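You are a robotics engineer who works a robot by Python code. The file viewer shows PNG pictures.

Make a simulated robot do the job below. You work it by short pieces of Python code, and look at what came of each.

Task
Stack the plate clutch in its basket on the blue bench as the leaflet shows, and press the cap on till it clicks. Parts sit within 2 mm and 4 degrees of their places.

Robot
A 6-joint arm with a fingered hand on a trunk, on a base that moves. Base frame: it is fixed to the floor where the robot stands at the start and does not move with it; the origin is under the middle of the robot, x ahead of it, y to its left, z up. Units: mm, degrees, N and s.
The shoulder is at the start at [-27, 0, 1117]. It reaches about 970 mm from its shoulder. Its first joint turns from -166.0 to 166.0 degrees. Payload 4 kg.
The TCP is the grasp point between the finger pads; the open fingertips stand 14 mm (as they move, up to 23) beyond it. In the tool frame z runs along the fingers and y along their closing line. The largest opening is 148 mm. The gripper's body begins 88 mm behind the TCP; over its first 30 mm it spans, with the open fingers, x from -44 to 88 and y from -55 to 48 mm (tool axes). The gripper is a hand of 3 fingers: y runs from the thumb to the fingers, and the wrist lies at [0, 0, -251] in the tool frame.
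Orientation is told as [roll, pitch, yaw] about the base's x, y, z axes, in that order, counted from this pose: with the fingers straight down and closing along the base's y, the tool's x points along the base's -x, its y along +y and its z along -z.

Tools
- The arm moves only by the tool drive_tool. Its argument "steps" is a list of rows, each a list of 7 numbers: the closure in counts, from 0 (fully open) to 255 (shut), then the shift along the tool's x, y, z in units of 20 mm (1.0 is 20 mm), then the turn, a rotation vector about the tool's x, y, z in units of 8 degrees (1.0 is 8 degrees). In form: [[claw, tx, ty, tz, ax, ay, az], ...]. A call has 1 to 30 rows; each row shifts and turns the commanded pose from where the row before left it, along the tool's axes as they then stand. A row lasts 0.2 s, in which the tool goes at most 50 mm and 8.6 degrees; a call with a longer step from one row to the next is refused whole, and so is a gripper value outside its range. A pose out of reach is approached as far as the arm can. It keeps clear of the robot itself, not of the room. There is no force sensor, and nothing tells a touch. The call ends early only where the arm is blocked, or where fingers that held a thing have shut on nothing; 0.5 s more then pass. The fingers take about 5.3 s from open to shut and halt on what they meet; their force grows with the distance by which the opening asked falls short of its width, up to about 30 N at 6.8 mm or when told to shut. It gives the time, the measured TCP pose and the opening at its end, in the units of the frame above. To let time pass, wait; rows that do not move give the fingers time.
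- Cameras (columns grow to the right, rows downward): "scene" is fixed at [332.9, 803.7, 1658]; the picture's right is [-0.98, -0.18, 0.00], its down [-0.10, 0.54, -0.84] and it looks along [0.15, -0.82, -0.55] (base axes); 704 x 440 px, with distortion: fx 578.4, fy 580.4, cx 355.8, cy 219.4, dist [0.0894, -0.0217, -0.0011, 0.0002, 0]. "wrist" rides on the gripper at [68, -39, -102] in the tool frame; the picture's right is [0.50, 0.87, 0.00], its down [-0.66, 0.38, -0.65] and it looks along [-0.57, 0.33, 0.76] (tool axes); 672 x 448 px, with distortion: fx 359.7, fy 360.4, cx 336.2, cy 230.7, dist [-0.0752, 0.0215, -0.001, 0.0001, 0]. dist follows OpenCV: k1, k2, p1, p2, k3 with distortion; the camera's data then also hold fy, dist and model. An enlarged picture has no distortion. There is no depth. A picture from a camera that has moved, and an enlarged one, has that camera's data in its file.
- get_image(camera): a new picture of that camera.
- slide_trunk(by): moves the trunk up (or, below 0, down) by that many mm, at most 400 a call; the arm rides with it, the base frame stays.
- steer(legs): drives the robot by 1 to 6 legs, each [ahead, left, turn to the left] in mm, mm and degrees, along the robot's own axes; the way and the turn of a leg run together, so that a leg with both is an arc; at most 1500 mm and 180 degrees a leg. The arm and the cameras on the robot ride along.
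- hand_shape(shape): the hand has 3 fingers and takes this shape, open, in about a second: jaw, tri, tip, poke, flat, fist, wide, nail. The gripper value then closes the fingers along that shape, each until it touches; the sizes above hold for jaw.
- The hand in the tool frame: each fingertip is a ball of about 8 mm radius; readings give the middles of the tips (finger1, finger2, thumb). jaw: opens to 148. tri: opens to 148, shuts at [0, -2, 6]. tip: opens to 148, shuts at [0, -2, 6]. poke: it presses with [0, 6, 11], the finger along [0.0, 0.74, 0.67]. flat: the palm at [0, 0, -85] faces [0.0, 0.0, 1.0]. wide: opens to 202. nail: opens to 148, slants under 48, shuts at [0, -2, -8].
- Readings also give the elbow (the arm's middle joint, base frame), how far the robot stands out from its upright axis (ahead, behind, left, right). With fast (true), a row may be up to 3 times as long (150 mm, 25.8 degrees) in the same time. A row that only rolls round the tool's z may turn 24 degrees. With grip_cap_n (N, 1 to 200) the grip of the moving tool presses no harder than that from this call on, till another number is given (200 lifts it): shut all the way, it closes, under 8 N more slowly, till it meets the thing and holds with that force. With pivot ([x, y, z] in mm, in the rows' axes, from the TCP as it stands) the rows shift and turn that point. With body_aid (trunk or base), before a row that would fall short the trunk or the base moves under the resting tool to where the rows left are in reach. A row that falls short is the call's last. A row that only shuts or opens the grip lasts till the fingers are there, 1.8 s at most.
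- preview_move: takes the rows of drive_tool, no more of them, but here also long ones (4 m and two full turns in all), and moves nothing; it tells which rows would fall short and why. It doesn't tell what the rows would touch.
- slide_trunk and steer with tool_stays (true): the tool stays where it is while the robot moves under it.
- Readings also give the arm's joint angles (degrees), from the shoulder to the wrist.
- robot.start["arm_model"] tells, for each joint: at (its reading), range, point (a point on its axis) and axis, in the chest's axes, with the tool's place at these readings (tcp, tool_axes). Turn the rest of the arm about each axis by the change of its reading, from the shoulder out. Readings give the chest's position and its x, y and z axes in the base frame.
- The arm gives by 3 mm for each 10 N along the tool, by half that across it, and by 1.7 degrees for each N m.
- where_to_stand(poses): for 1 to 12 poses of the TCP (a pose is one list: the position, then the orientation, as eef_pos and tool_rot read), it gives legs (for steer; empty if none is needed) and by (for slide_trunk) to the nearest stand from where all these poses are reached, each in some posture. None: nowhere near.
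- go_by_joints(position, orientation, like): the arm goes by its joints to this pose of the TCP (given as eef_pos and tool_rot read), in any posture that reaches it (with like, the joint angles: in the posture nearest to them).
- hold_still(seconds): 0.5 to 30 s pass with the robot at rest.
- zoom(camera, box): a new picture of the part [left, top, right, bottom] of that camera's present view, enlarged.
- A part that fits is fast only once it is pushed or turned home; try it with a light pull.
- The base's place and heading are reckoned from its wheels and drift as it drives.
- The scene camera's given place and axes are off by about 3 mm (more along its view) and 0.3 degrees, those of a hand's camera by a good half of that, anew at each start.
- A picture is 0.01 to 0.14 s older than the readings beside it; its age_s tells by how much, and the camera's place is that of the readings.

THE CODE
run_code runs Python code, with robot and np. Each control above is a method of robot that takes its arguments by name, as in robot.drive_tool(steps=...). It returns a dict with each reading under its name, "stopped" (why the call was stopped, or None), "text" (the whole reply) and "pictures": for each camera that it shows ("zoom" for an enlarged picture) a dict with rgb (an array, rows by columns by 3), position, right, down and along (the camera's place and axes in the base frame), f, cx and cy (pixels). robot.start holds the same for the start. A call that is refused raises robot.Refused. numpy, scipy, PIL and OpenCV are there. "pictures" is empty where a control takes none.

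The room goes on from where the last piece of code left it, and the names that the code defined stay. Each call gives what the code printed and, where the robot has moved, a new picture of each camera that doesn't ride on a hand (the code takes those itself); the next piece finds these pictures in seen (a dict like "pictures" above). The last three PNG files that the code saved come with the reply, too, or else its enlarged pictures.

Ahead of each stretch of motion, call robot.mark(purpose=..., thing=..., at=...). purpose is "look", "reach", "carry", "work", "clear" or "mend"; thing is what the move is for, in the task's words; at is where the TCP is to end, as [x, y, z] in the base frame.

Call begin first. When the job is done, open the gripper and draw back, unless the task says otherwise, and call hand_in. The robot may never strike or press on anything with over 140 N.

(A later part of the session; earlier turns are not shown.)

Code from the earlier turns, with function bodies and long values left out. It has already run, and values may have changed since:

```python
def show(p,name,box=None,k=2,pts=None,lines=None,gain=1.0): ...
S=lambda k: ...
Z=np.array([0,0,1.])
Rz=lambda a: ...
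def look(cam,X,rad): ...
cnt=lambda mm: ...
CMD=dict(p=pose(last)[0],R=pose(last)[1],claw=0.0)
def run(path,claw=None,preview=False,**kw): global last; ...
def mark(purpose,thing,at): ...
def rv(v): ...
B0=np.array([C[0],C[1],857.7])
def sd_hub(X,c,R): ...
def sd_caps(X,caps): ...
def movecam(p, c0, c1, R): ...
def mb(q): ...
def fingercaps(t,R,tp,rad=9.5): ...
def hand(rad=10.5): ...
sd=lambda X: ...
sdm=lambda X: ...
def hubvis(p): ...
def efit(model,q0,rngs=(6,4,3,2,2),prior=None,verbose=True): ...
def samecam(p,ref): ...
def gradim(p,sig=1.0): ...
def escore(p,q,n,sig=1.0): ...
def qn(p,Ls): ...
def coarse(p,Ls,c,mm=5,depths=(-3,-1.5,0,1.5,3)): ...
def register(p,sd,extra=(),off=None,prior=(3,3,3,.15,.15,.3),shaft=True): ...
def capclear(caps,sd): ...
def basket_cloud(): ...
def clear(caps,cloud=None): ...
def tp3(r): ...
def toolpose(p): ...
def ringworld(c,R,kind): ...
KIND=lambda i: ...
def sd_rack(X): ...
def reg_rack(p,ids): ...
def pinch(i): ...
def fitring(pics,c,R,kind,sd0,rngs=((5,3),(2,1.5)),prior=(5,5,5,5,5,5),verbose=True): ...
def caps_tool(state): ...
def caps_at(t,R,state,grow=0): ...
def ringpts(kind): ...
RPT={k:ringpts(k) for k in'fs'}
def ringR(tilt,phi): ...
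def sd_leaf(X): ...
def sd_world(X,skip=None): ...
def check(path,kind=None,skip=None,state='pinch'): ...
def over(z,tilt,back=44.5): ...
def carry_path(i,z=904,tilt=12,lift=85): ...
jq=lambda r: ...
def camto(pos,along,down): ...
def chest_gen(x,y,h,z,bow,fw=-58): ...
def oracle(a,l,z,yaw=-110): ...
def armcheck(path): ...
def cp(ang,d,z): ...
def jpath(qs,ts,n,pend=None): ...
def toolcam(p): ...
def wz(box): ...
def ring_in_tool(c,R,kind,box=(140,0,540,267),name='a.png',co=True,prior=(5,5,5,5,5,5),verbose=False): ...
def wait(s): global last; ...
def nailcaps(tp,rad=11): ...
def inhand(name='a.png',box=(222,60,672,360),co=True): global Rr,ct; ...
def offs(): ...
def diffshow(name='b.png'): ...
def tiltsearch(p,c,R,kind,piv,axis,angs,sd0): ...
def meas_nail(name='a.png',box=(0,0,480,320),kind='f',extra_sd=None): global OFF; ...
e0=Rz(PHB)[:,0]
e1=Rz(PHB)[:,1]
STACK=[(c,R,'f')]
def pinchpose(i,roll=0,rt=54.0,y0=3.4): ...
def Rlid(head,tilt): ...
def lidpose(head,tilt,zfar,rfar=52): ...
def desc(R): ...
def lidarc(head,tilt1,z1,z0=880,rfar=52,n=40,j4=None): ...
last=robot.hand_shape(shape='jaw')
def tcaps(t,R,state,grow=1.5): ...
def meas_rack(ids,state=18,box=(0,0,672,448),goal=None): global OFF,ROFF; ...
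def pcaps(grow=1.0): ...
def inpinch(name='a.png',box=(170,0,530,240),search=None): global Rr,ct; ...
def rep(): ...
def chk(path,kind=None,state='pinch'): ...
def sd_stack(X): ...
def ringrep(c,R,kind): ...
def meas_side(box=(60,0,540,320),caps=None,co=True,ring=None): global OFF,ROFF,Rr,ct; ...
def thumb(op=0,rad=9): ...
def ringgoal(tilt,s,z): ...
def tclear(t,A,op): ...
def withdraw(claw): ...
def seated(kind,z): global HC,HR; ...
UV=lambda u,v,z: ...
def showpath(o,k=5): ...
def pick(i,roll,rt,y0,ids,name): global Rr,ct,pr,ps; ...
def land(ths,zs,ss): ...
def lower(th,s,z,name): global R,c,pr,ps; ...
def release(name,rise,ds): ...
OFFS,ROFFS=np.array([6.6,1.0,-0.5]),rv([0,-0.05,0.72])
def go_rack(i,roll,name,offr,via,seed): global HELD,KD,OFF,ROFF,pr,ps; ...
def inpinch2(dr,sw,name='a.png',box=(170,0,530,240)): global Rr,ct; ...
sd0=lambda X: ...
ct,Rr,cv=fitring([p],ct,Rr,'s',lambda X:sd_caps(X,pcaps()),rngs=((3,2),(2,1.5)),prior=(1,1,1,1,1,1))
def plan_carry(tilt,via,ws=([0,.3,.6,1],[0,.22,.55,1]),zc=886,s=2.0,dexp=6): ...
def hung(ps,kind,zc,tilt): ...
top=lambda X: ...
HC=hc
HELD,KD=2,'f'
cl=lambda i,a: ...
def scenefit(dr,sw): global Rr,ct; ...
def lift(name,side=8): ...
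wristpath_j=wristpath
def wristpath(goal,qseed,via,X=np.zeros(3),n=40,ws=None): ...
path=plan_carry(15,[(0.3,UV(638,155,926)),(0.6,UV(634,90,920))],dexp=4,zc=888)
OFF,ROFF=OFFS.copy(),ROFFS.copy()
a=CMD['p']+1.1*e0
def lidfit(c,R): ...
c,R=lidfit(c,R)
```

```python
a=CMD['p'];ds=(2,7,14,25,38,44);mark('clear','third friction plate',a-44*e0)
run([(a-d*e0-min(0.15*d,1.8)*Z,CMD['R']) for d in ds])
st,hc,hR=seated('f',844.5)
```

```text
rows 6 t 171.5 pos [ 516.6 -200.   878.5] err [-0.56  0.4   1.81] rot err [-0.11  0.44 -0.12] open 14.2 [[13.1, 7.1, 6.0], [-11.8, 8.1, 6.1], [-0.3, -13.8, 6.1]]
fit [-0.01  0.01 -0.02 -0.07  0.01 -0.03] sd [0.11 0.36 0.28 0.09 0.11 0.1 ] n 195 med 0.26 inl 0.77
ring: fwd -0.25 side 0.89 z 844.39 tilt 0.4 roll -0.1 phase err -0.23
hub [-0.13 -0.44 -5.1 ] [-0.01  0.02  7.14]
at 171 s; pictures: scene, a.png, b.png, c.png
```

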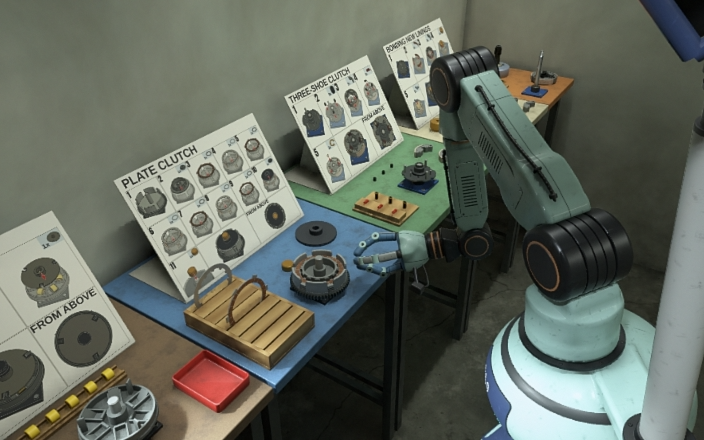

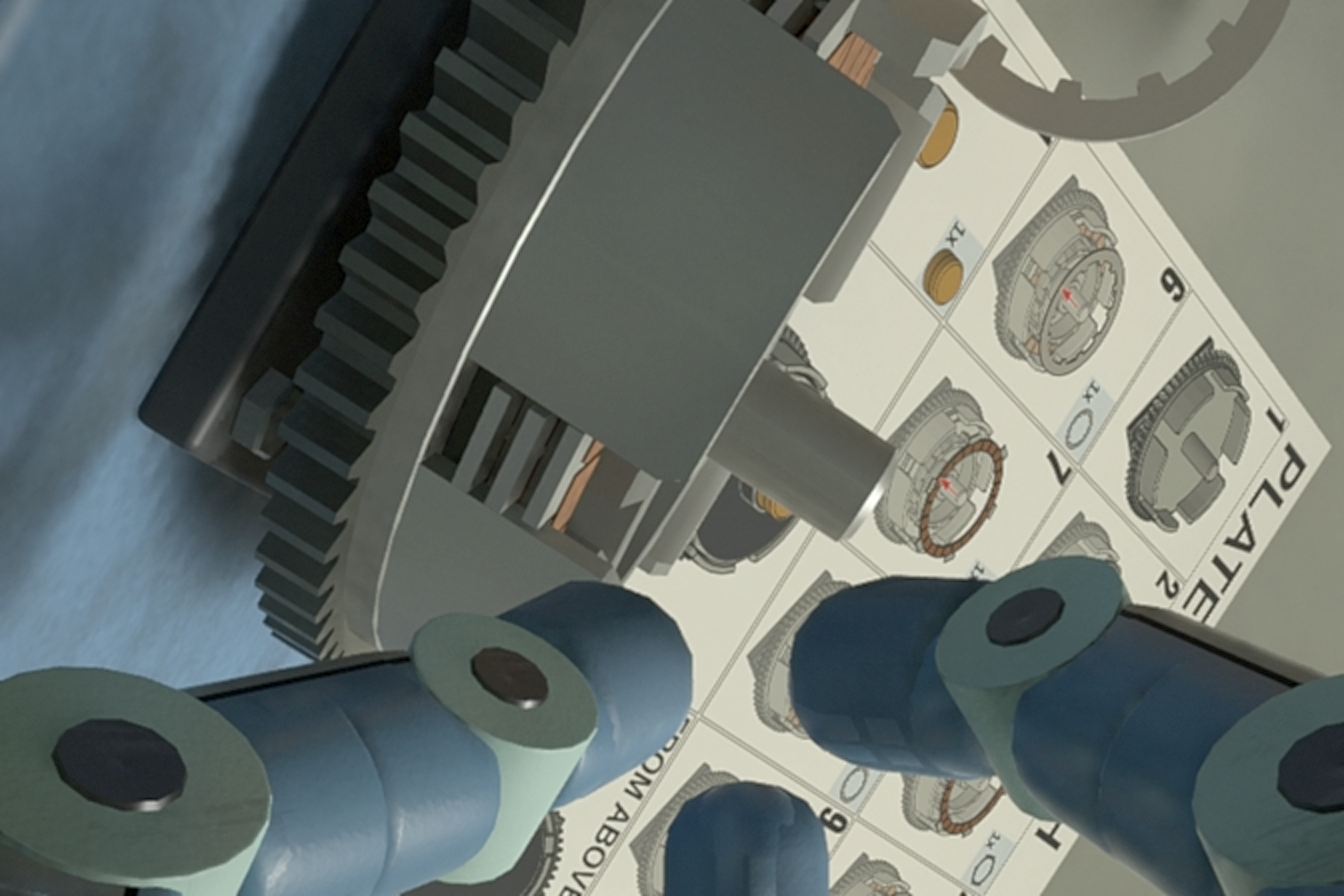

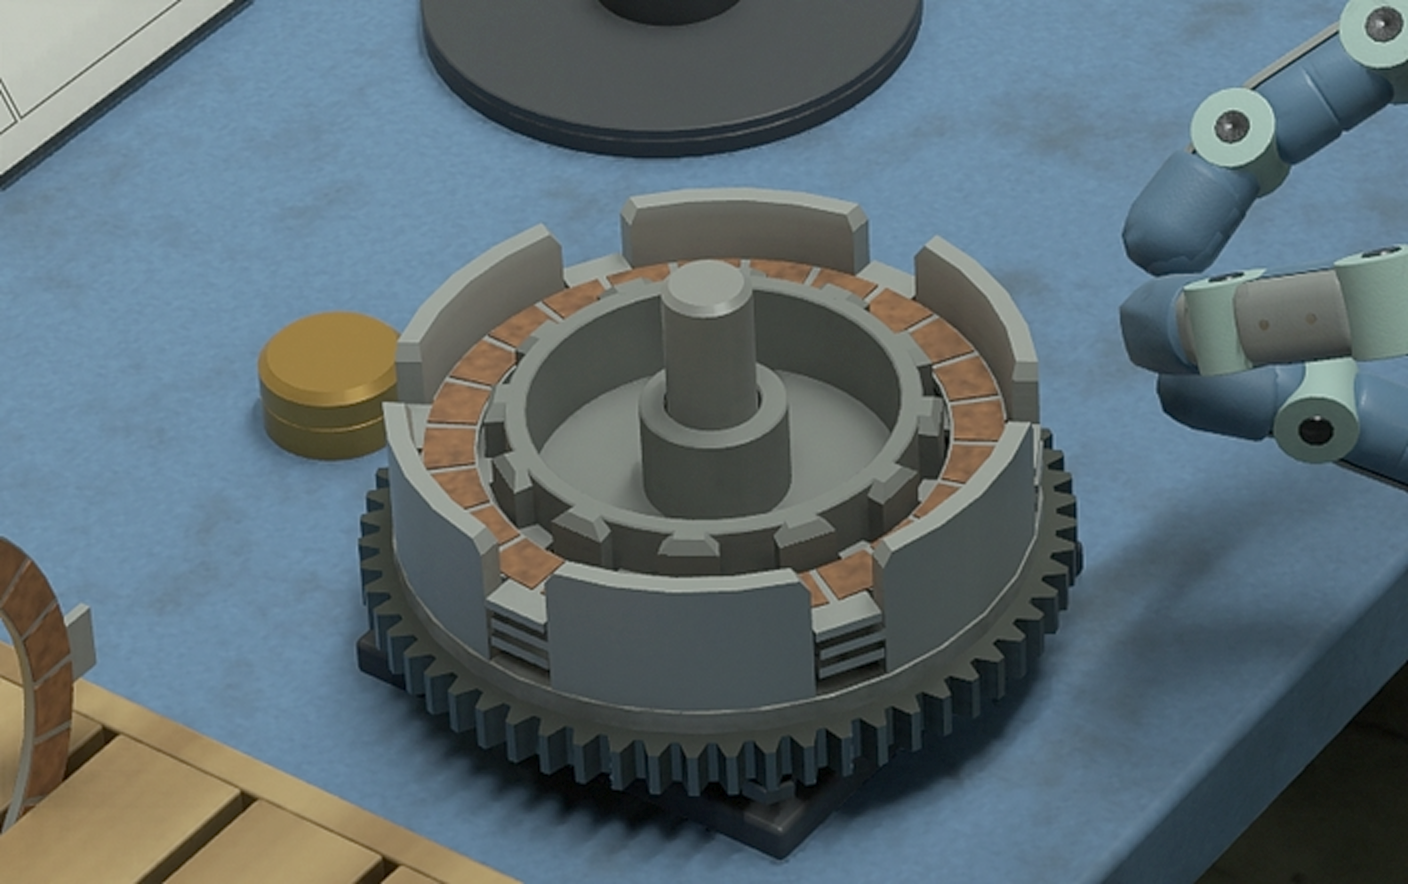

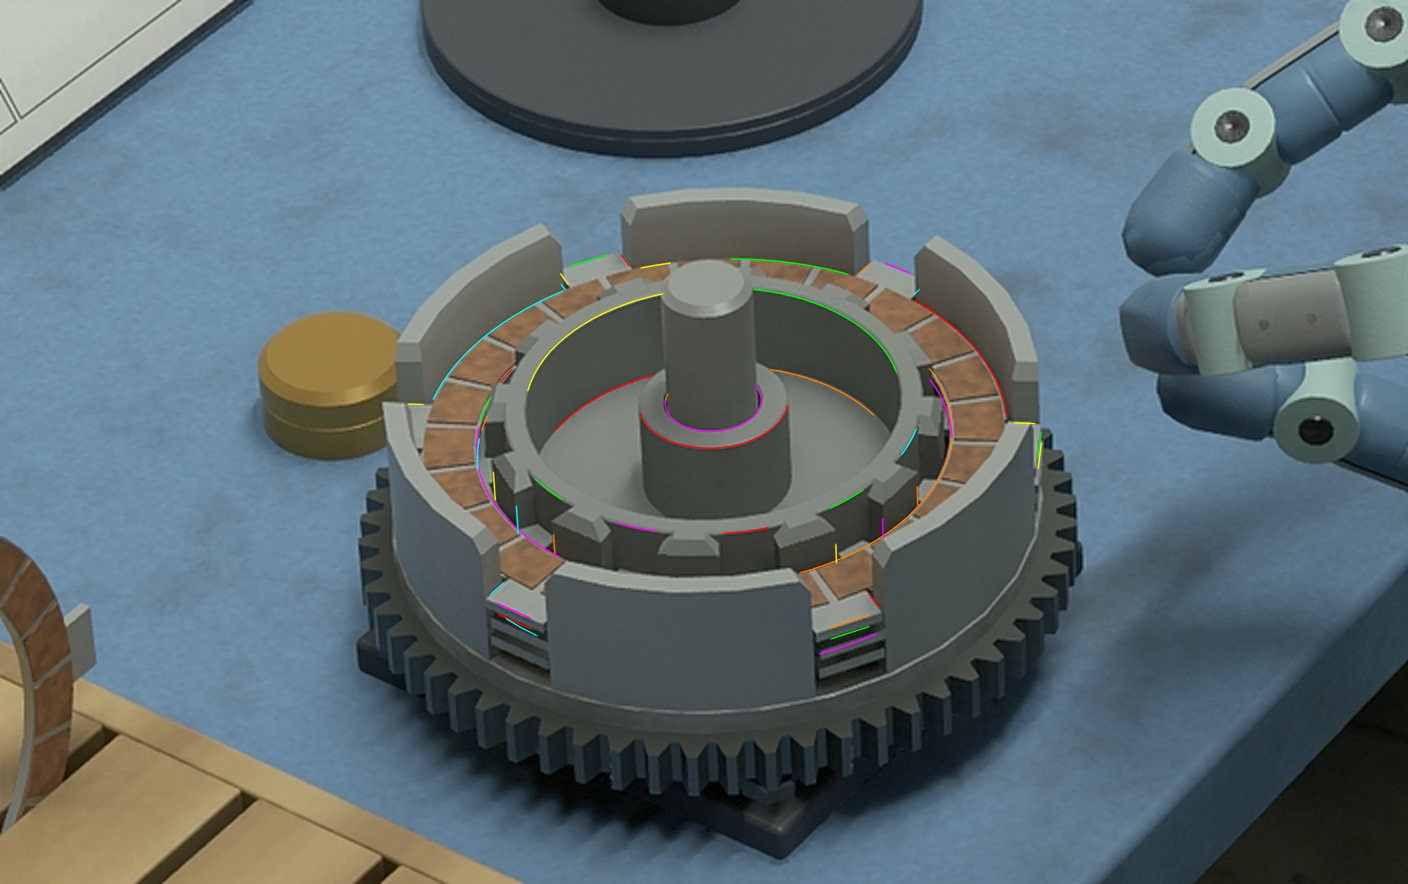

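```python
STACK.append(st);HR=Rz(7.45);wristpath_c=wristpath;wristpath=wristpath_j;OFFS=np.array([6.4,1.0,-0.8]);ROFFS=rv([0,-0.25,0.68])
go_rack(6,-22.5,'third steel plate',np.array([6.4,1.3,1.1]),[(0.3,UV(590,45,935)),(0.7,UV(700,115,962))],[33,48,62,30,65,-15])
pr,ps=meas_rack([6,3],state=23,box=(0,0,540,360))
```

```text
[562.  22. 906.] [ 1.6 29.   2.4] [ 63.  38. 141. -55. -69.   5.]
[581.  38. 929.] [-6.8 38.9  1.4] [ 53.  25. 143. -43. -49.  14.]
[606.  56. 943.] [-13.9  46.2  -1.1] [ 43.  19. 138. -31. -30.  18.]
[641.  76. 954.] [-18.7  52.9  -3.7] [ 35.  18. 128. -19. -11.  15.]
[679.  99. 961.] [-20.5  61.   -4.5] [ 31.  21. 115.  -6.   9.   7.]
[713. 127. 961.] [-19.8  70.5  -0.6] [30. 28. 98.  6. 28. -2.]
[743. 165. 956.] [-19.3  80.    9.1] [ 31.  37.  80.  18.  47. -10.]
[773. 209. 944.] [-22.2  89.5  23.1] [ 32.  50.  58.  30.  66. -11.]
hand  [19.6 20.4 15.5 22.1 35.2 31.1 34.2 43.9 52.7 58.3 58.5 48.3 42.2 31.7 23.9 21.2]
plate [99. 99. 99. 99. 99. 99. 99. 99. 99. 99. 99. 99. 99. 99. 99. 99.]
rows 16 t 175.4 pos [ 799.  -100.9  943.6] err [-1.62  0.94  0.31] rot err [-0.35 -0.2  -0.28] open 23.9 [[16.9, 10.4, 6.1], [-16.4, 10.6, 6.0], [-0.8, -20.4, 5.5]]
[32.0, 49.9, 0.0, 59.0, 29.8, 65.8, -10.6]
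fit [-0.01 -0.05  0.02  0.01 -0.05 -0.03] sd [0.04 0.06 0.1  0.09 0.07 0.04] n 356 med 0.24 inl 0.84
OFF [6.55 0.15 1.94] ROFF [ 0.26 -0.17  0.23]
at 175 s; pictures: scene, a.png, b.png
```

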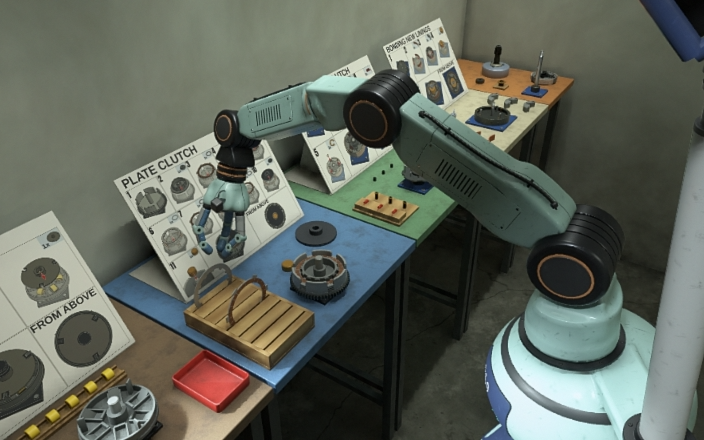

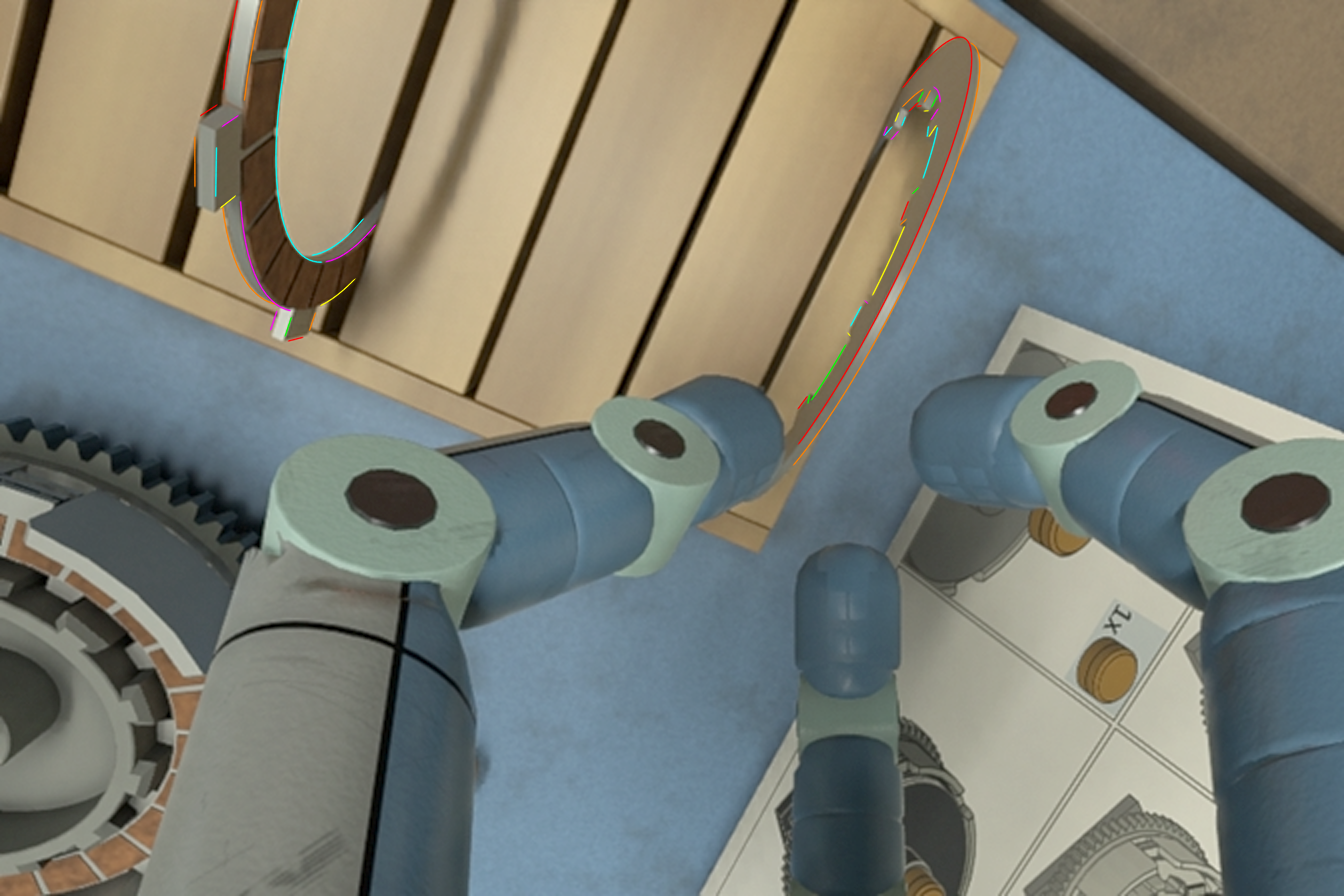

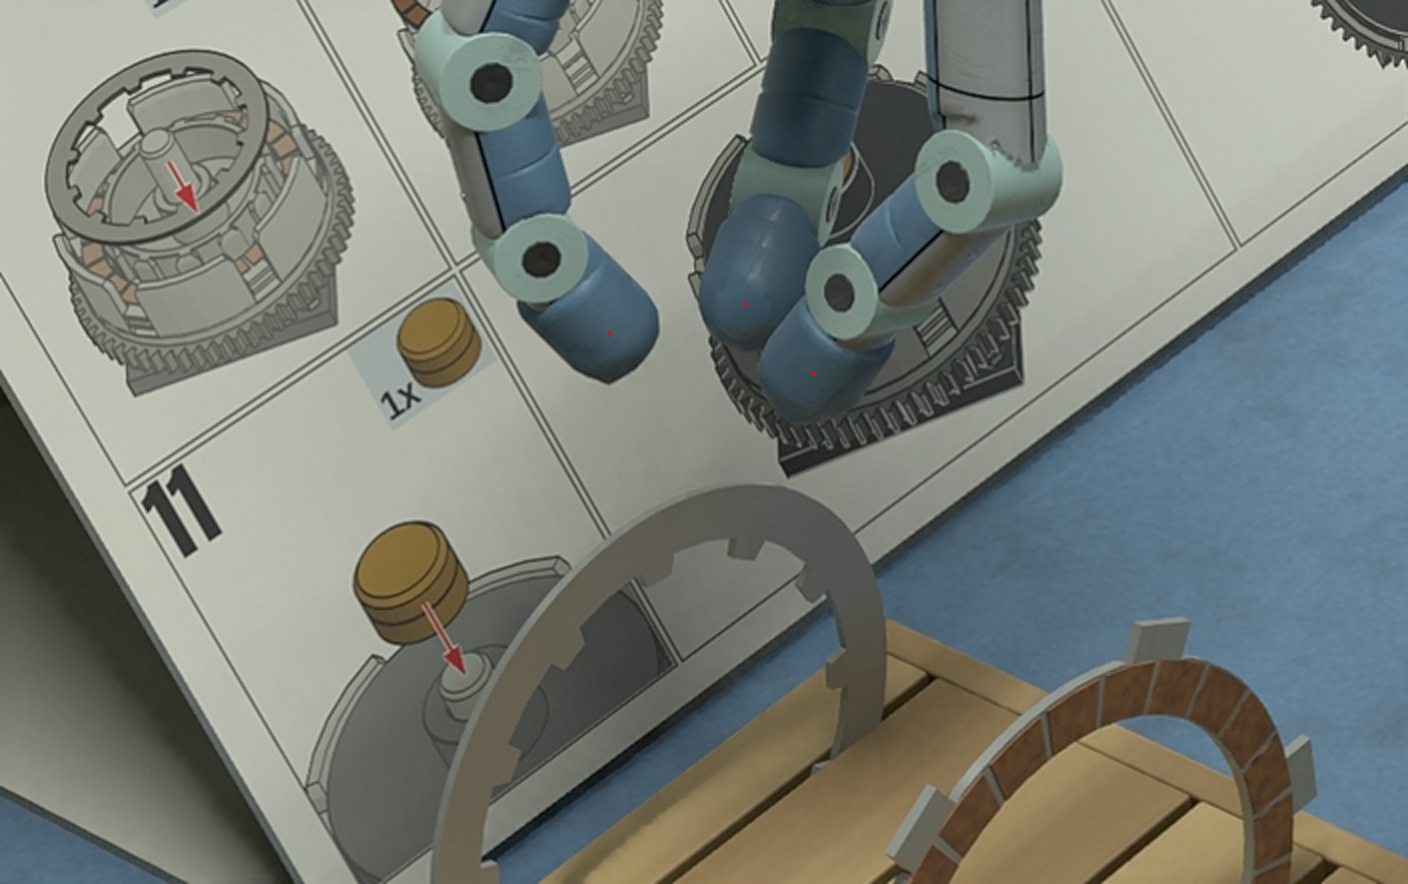

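```python
OFF=(OFF*2+np.array([6.7,1.2,1.1]))/3
ok=pick(6,-22.5,53.8,3.0,[6,3],'third steel plate');print(ok)
if ok:
    T=np.array(last['fingertips']);rr=np.hypot(T[:,0]-ct[0],T[:,2]-ct[2]);print(rr)
    if rr.min()>46 and rr.max()<51.3: ct[1]=-2.3;lift('third steel plate')
```

```text
rows 4 t 176.6 pos [805.6 -90.9 911.2] err [-0.23 -0.35 -1.05] rot err [-0.39  0.13 -0.26] open 23.9 [[16.9, 10.4, 6.1], [-16.4, 10.6, 6.0], [-0.8, -20.4, 5.5]]
fit [ 0.08 -0.01 -0.12  0.   -0.07  0.05] sd [0.05 0.05 0.19 0.11 0.07 0.04] n 309 med 0.24 inl 0.87
OFF [6.96 0.78 0.98] ROFF [ 0.34 -0.32  0.37]
ring in tool [ 0.22 -2.73 54.58]
rows 2 t 178.3 pos [805.7 -91.  911.2] err [-0.13 -0.45 -1.05] rot err [-0.39  0.13 -0.26] open 0.2 [[6.3, 3.7, 5.9], [-6.4, 3.8, 6.3], [0.2, -9.2, 6.1]]
True
[49.06 48.74 48.48]
rows 5 t 179.7 pos [801.  -98.8 960.2] err [-0.84 -1.24  1.95] rot err [-0.43  0.04 -0.3 ] open 0.2 [[6.3, 3.7, 5.9], [-6.4, 3.8, 6.3], [0.2, -9.2, 6.1]]
fit [ 0.15 -0.25 -0.24  0.03  0.    0.01] sd [0.29 0.54 0.47 0.08 0.05 0.07] n 463 med 0.25 inl 0.87
(np.float64(2.2071313438767057), np.float64(0.0), np.float64(0.0))
ring in tool [-0.68 -1.2  53.29] droop to thumb -0.7 twist -0.1 tip r [47.84 47.27 47.29] tip h [ 5.47  5.58 -7.42] phase -163.8
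fit [-0.01  0.03  0.05  0.01  0.04 -0.02] sd [0.06 0.06 0.24 0.04 0.1  0.05] n 330 med 0.24 inl 0.92
ring in tool [-0.61 -1.92 54.42] droop to thumb -0.6 twist -0.0 tip r [48.95 48.41 48.39] tip h [ 6.08  6.19 -6.81] phase -163.8
at 180 s; pictures: scene, b.png, a.png
```

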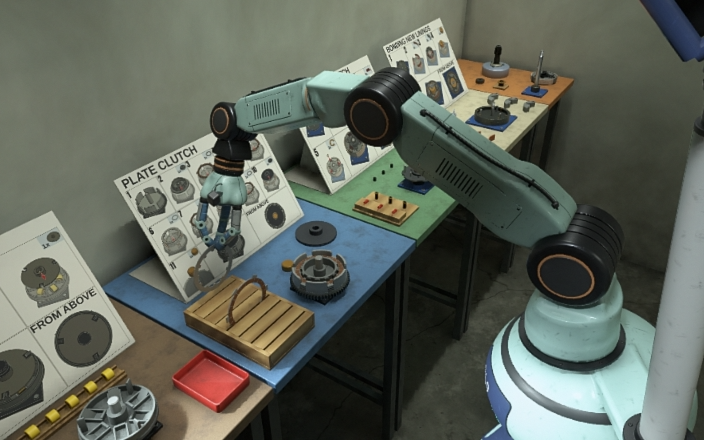

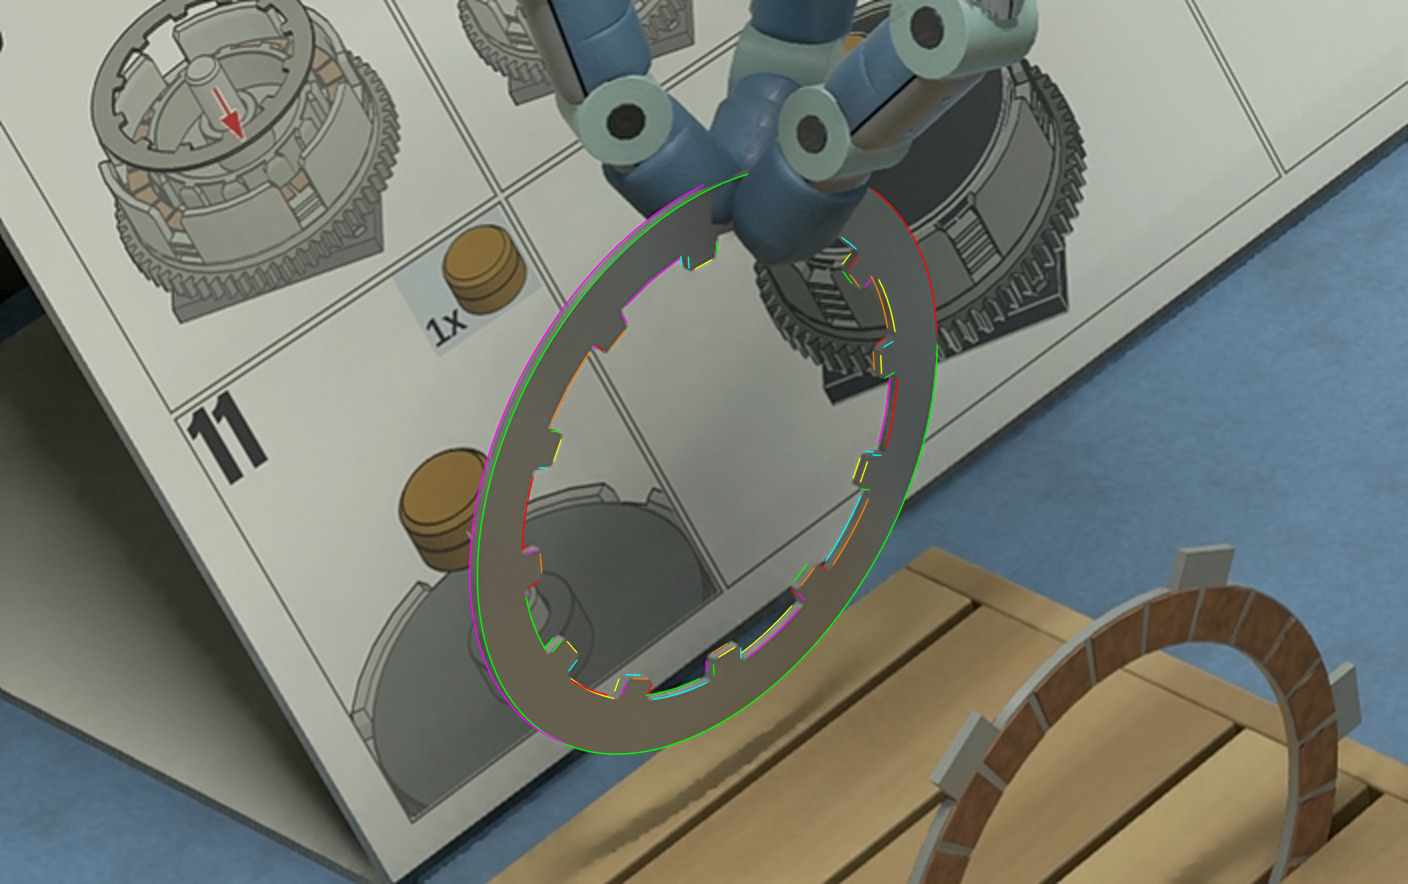

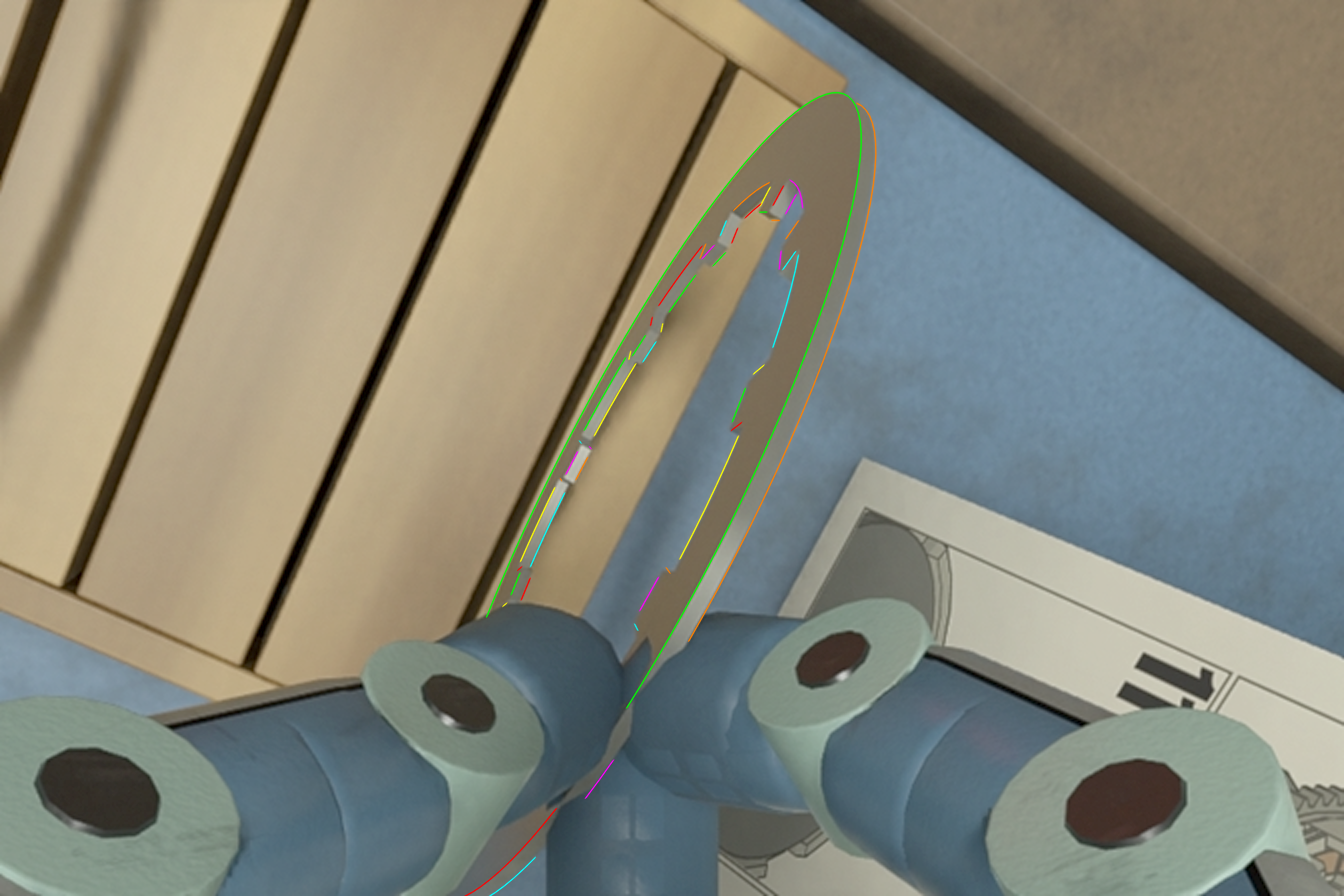

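```python
path=plan_carry(11,[(0.3,UV(735,155,924)),(0.6,UV(678,88,920))],dexp=7,zc=885)
mark('carry','third steel plate',path[-1][0]);run(path)
OFF,ROFF=OFFS.copy(),ROFFS.copy()
p=inpinch2(np.arange(2,11.1,1.3),np.arange(-3,4.6,1.5))
c,R,pr,ps=meas_side()
land((16,17,18,19),(865,864,863,862),(1.0,1.5,2,2.5,3))
```

```text
[754. 187. 970.] [-19.9  83.1  14.2] [ 31.  40.  72.  22.  56. -10.]
[731. 162. 976.] [-19.2  75.4   5.3] [29. 31. 88. 13. 40. -6.]
[702. 137. 974.] [-19.8  66.4  -1.3] [ 28.  24. 104.   3.  22.   2.]
[667. 107. 968.] [-19.8  55.6  -3.3] [ 31.  18. 121. -10.  -0.  11.]
[638.  83. 960.] [-16.1  46.   -1.2] [ 37.  17. 133. -23. -23.  18.]
[617.  62. 948.] [-9.  37.4  1.4] [ 46.  23. 139. -36. -45.  17.]
[599.  44. 929.] [ 0.1 26.7  2.5] [ 57.  34. 139. -49. -67.   9.]
[587.  32. 901.] [ 9.3 10.8  0.2] [ 64.  52. 132. -62. -89.  -3.]
hand  [54.6 54.9 54.4 51.5 53.8 60.4 65.5 69.8 71.9 68.  63.8 59.5 54.5 48.6 42.1 35.2 27.9 21.3 23.4 17.  12.9 10.7]
plate [14.4 16.7 20.7 24.9 28.6 31.4 33.2 33.1 26.6 29.9 26.4 23.7 22.5 22.1 21.3 20.3 19.6 19.3 19.3 19.5 20.  20.3]
least 7.723400315081108
rows 22 t 184.3 pos [ 559.7 -193.4  905.1] err [-1.78  0.68  2.78] rot err [-0.04  0.35 -0.18] open 0.2 [[6.3, 3.7, 5.9], [-6.4, 3.8, 6.3], [0.2, -9.2, 6.1]]
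search (np.float64(2.6212513515820173), np.float64(7.199999999999999), np.float64(1.5))
fit [ 0.02 -0.03 -0.18 -0.02 -0.1  -0.  ] sd [0.05 0.05 0.21 0.05 0.1  0.05] n 299 med 0.24 inl 0.92
ring in tool [ 0.36 -8.31 54.3 ] droop to thumb 7.1 twist 0.2 tip r [49.87 49.6  47.72] tip h [ 5.95  6.05 -6.85] phase -165.3
fit [ 0.18 -0.03 -0.02 -0.01 -0.03  0.05] sd [0.28 0.11 0.06 0.05 0.04 0.1 ] n 350 med 0.25 inl 0.73
tool [ 555.36 -194.82  903.91] [ 8.8 11.1  0.4] OFF [ 6.12  0.74 -1.58] ROFF [-0.16 -0.4   0.45] woff [ 2.49  2.9  -1.08]
ring: fwd 2.52 side 1.85 z 885.28 tilt 18.2 roll 0.3 phase err 1.64
fit [-0.   -0.01  0.   -0.02  0.02 -0.01] sd [0.03 0.03 0.02 0.04 0.03 0.06] n 773 med 0.25 inl 0.93
ring: fwd 2.23 side 1.95 z 885.24 tilt 18.3 roll 0.2 phase err 1.59
ring in tool [ 0.46 -8.41 54.03] droop to thumb 7.1 twist 0.2 tip r [49.6  49.36 47.46] tip h [ 6.05  6.16 -6.75] phase -165.3
16 865 [0.6 0.7 1.2 1.5 1.2] thumb 2.6 open 0.8 low 849.2 849.2
16 864 [0.3 0.7 1.2 1.5 1.2] thumb 2.0 open 0.3 low 848.2 848.2
16 863 [0.3 0.7 1.2 1.5 1.2] thumb 1.5 open -0.3 low 847.2 847.2
16 862 [0.3 0.7 0.9 0.9 0.9] thumb 0.9 open -0.8 low 846.2 846.2
17 865 [0.1 0.5 1.  1.5 1.3] thumb 3.4 open 1.4 low 848.3 848.3
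17 864 [0.  0.5 1.  1.5 1.3] thumb 2.7 open 0.9 low 847.3 847.3
17 863 [0.  0.5 1.  1.  1. ] thumb 2.1 open 0.3 low 846.3 846.3
17 862 [-0. -0. -0. -0. -0.] thumb 1.5 open -0.2 low 845.3 845.3
18 865 [-0.2  0.3  0.8  1.3  1.4] thumb 4.1 open 2.1 low 847.4 847.4
18 864 [-0.2  0.3  0.8  1.1  1.1] thumb 3.5 open 1.5 low 846.4 846.4
18 863 [-0.2  0.1  0.1  0.1  0.1] thumb 2.8 open 1.0 low 845.4 845.4
18 862 [-0.9 -0.9 -0.9 -0.9 -0.9] thumb 2.2 open 0.4 low 844.4 844.4
19 865 [-0.4  0.1  0.6  1.1  1.2] thumb 5.0 open 2.8 low 846.5 846.5
19 864 [-0.4  0.1  0.2  0.2  0.2] thumb 4.2 open 2.2 low 845.5 845.5
19 863 [-0.8 -0.8 -0.8 -0.8 -0.8] thumb 3.5 open 1.6 low 844.5 844.5
19 862 [-1.3 -1.3 -1.3 -1.2 -1.2] thumb 2.9 open 1.0 low 843.5 843.5
at 184 s; pictures: scene, a.png, b.png
```

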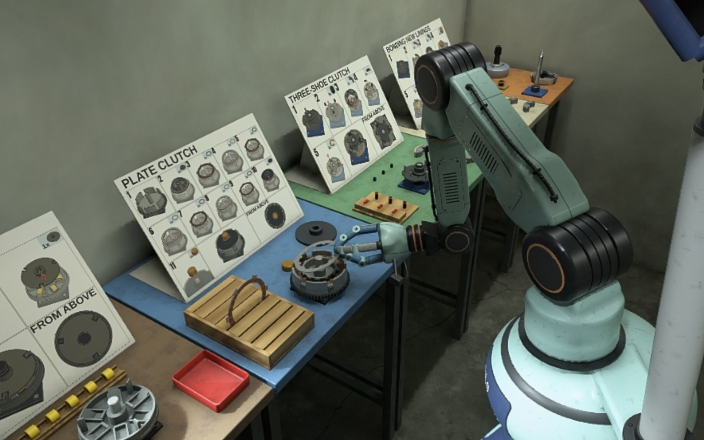

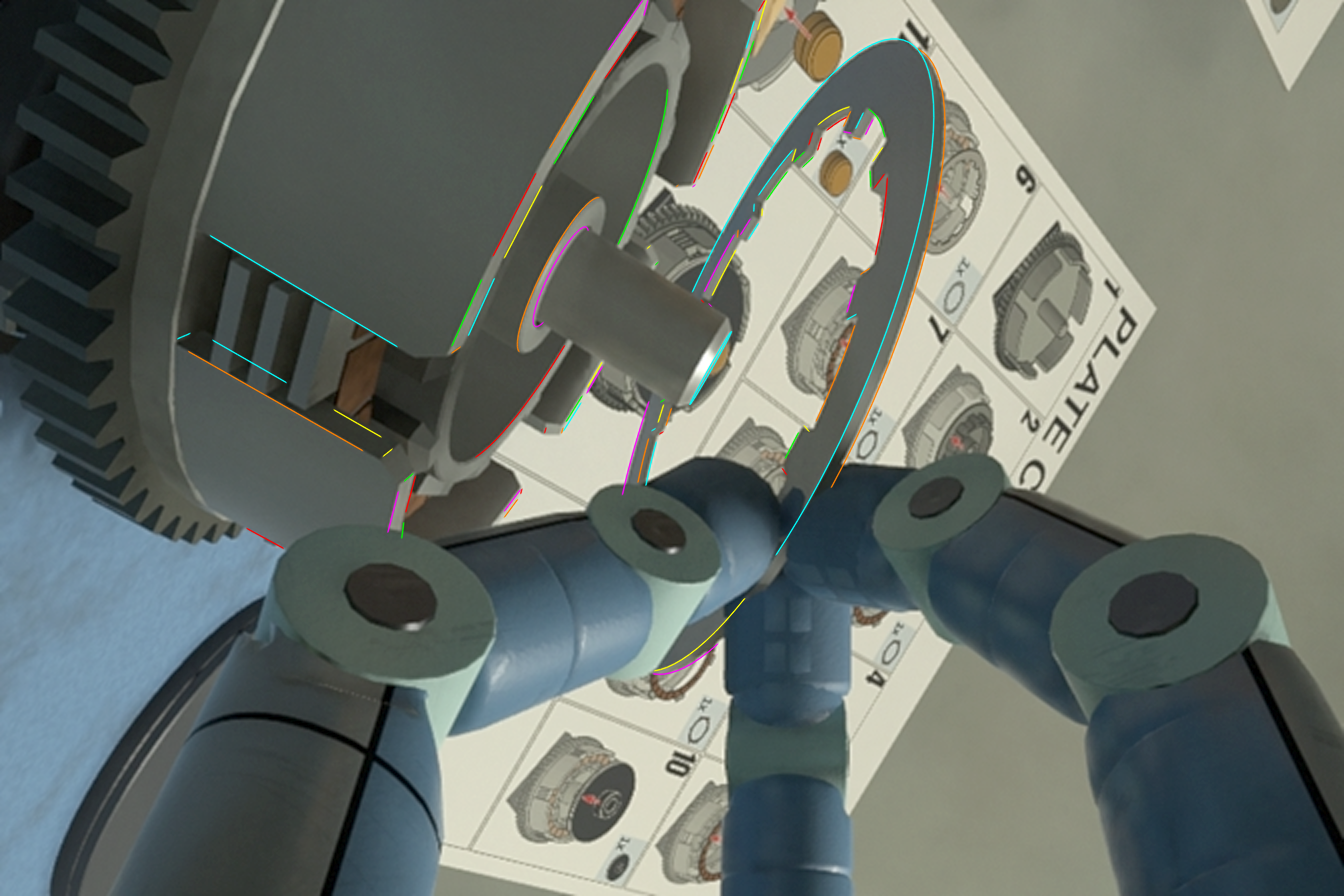

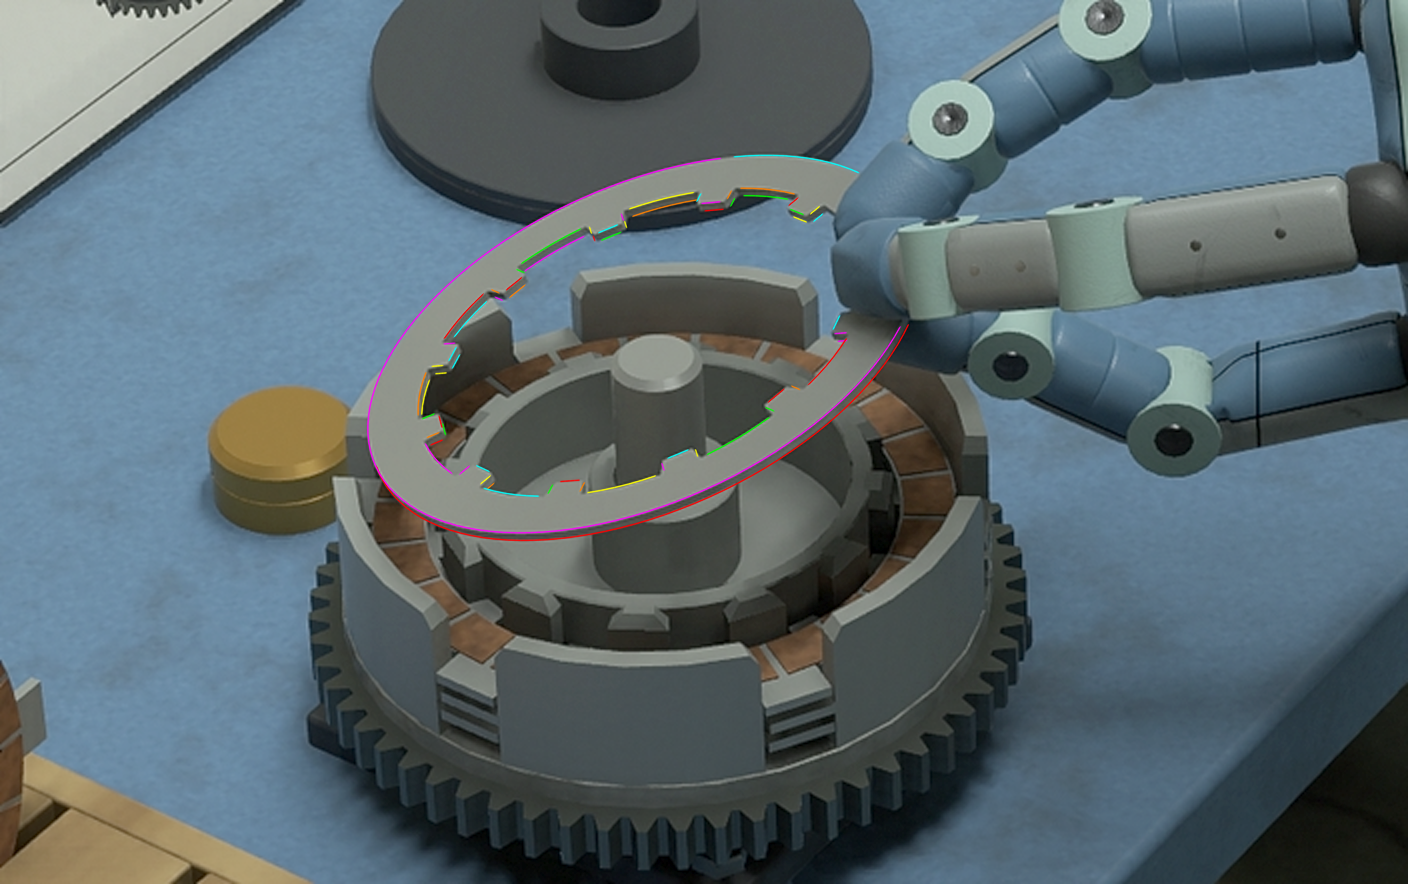

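```python
lower(17.5,2.4,862.2,'third steel plate')
```

```text
hand  [9.7 6.3 4.9 2.2 1.1]
plate [6.2 2.8 2.  1.3 1.3]
rows 5 t 185.6 pos [ 560.2 -194.4  879.9] err [-1.24  0.15  1.3 ] rot err [-0.11 -0.1  -0.43] open 0.2 [[6.3, 3.7, 5.9], [-6.4, 3.8, 6.3], [0.2, -9.2, 6.1]]
fit [ 0.14 -0.09 -0.08  0.03 -0.12  0.03] sd [0.44 0.14 0.04 0.07 0.04 0.17] n 165 med 0.20 inl 0.84
tool [ 555.6  -195.51  879.89] [ 7.5  9.7 -0.1] OFF [ 5.84  0.96 -1.29] ROFF [-0.03  0.23  0.24] woff [ 3.6   2.76 -0.09]
ring: fwd 2.84 side -0.13 z 862.46 tilt 16.9 roll 0.3 phase err 0.18
fit [-0.01 -0.   -0.    0.01  0.02  0.04] sd [0.04 0.04 0.03 0.04 0.05 0.06] n 624 med 0.24 inl 0.88
ring: fwd 2.54 side -0.15 z 862.42 tilt 17.0 roll 0.0 phase err 0.04
ring in tool [ 0.43 -8.5  53.75] droop to thumb 7.2 twist -0.0 tip r [49.35 49.09 47.18] tip h [ 6.1   6.26 -6.67] phase -165.1
clear 0.45562729202255414 -1.8376018254976128
at 186 s; pictures: scene, a.png, b.png
```

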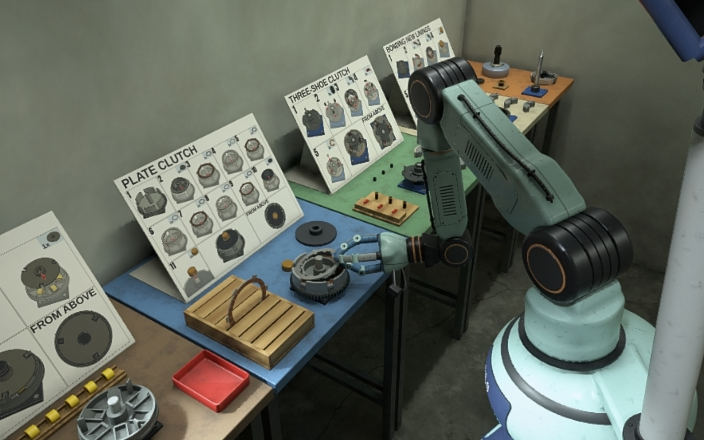

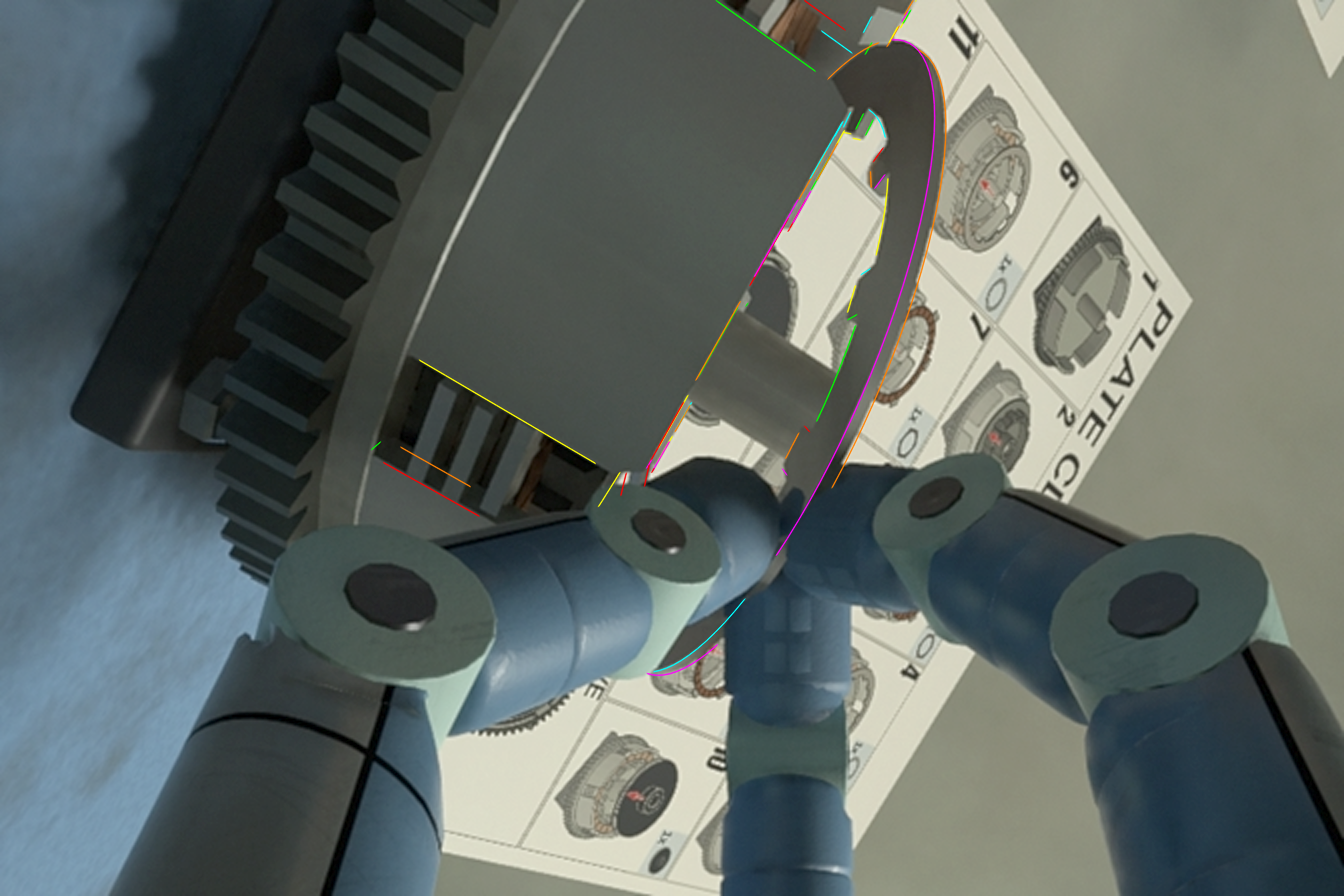

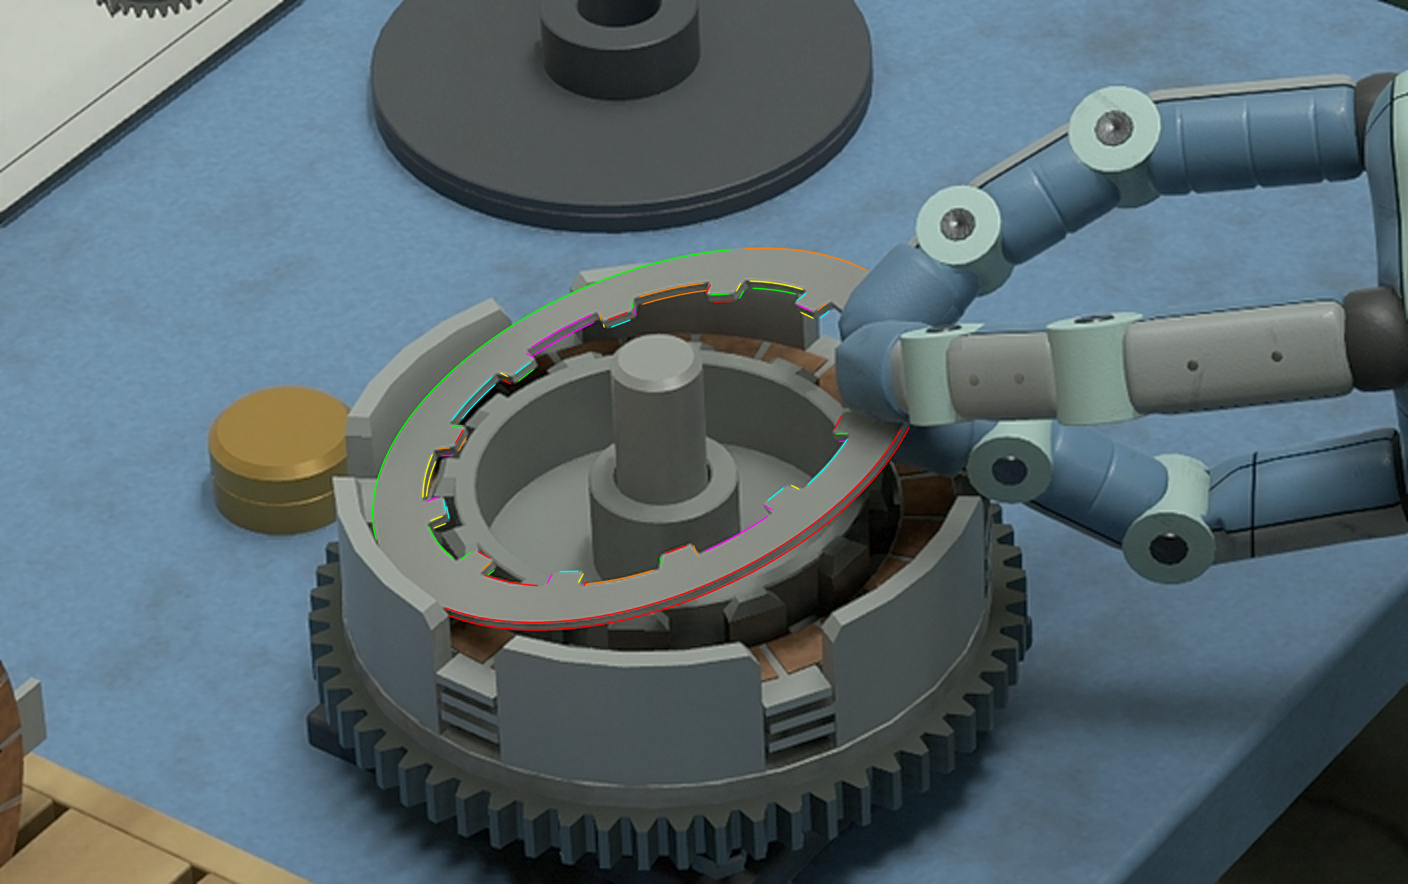

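```python
a=CMD['p']+1.8*Z;mark('clear','third steel plate',a-46*e0)
run([(a,CMD['R'])]*2,cnt(13))
c,R=lidfit(c,R)
n=R[:,2]*np.sign(R[2,2])
if abs((c-HC)@e1)<0.9 and abs(n@e1)<0.04 and 0.8<(c-HC)@e0<3.5:
    run([(a-46*e0-1.5*Z,CMD['R'])])
    st,hc,hR=seated('s',846.9)
```

```text
rows 2 t 186.5 pos [ 560.3 -194.3  882.9] err [-1.14  0.25  2.5 ] rot err [-0.11 -0.1  -0.43] open 14.2 [[11.9, 7.2, 5.4], [-12.1, 7.9, 6.7], [-0.1, -15.0, 6.4]]
fit [ 0.05 -0.14 -0.12 -0.01 -0.01 -0.02] sd [0.13 0.46 0.37 0.06 0.06 0.07] n 429 med 0.25 inl 0.91
ring: fwd 2.09 side 0.37 z 861.04 tilt 16.4 roll 0.3 phase err 0.58
lowest 844.9018929060851
rows 1 t 187.2 pos [ 513.  -200.5  880.3] err [-2.83  0.02  1.4 ] rot err [-0.11 -0.1  -0.43] open 12.5 [[11.9, 7.2, 5.4], [-13.7, 7.1, 5.9], [-0.1, -13.3, 6.1]]
fit [ 0.03 -0.06 -0.06 -0.01  0.02  0.01] sd [0.11 0.35 0.28 0.08 0.1  0.12] n 252 med 0.23 inl 0.86
ring: fwd -0.15 side 1.12 z 846.75 tilt 0.4 roll -0.1 phase err -0.75
hub [-0.11 -0.45 -5.1 ] [-0.01  0.02  6.21]
at 187 s; pictures: scene, a.png, b.png, c.png
```

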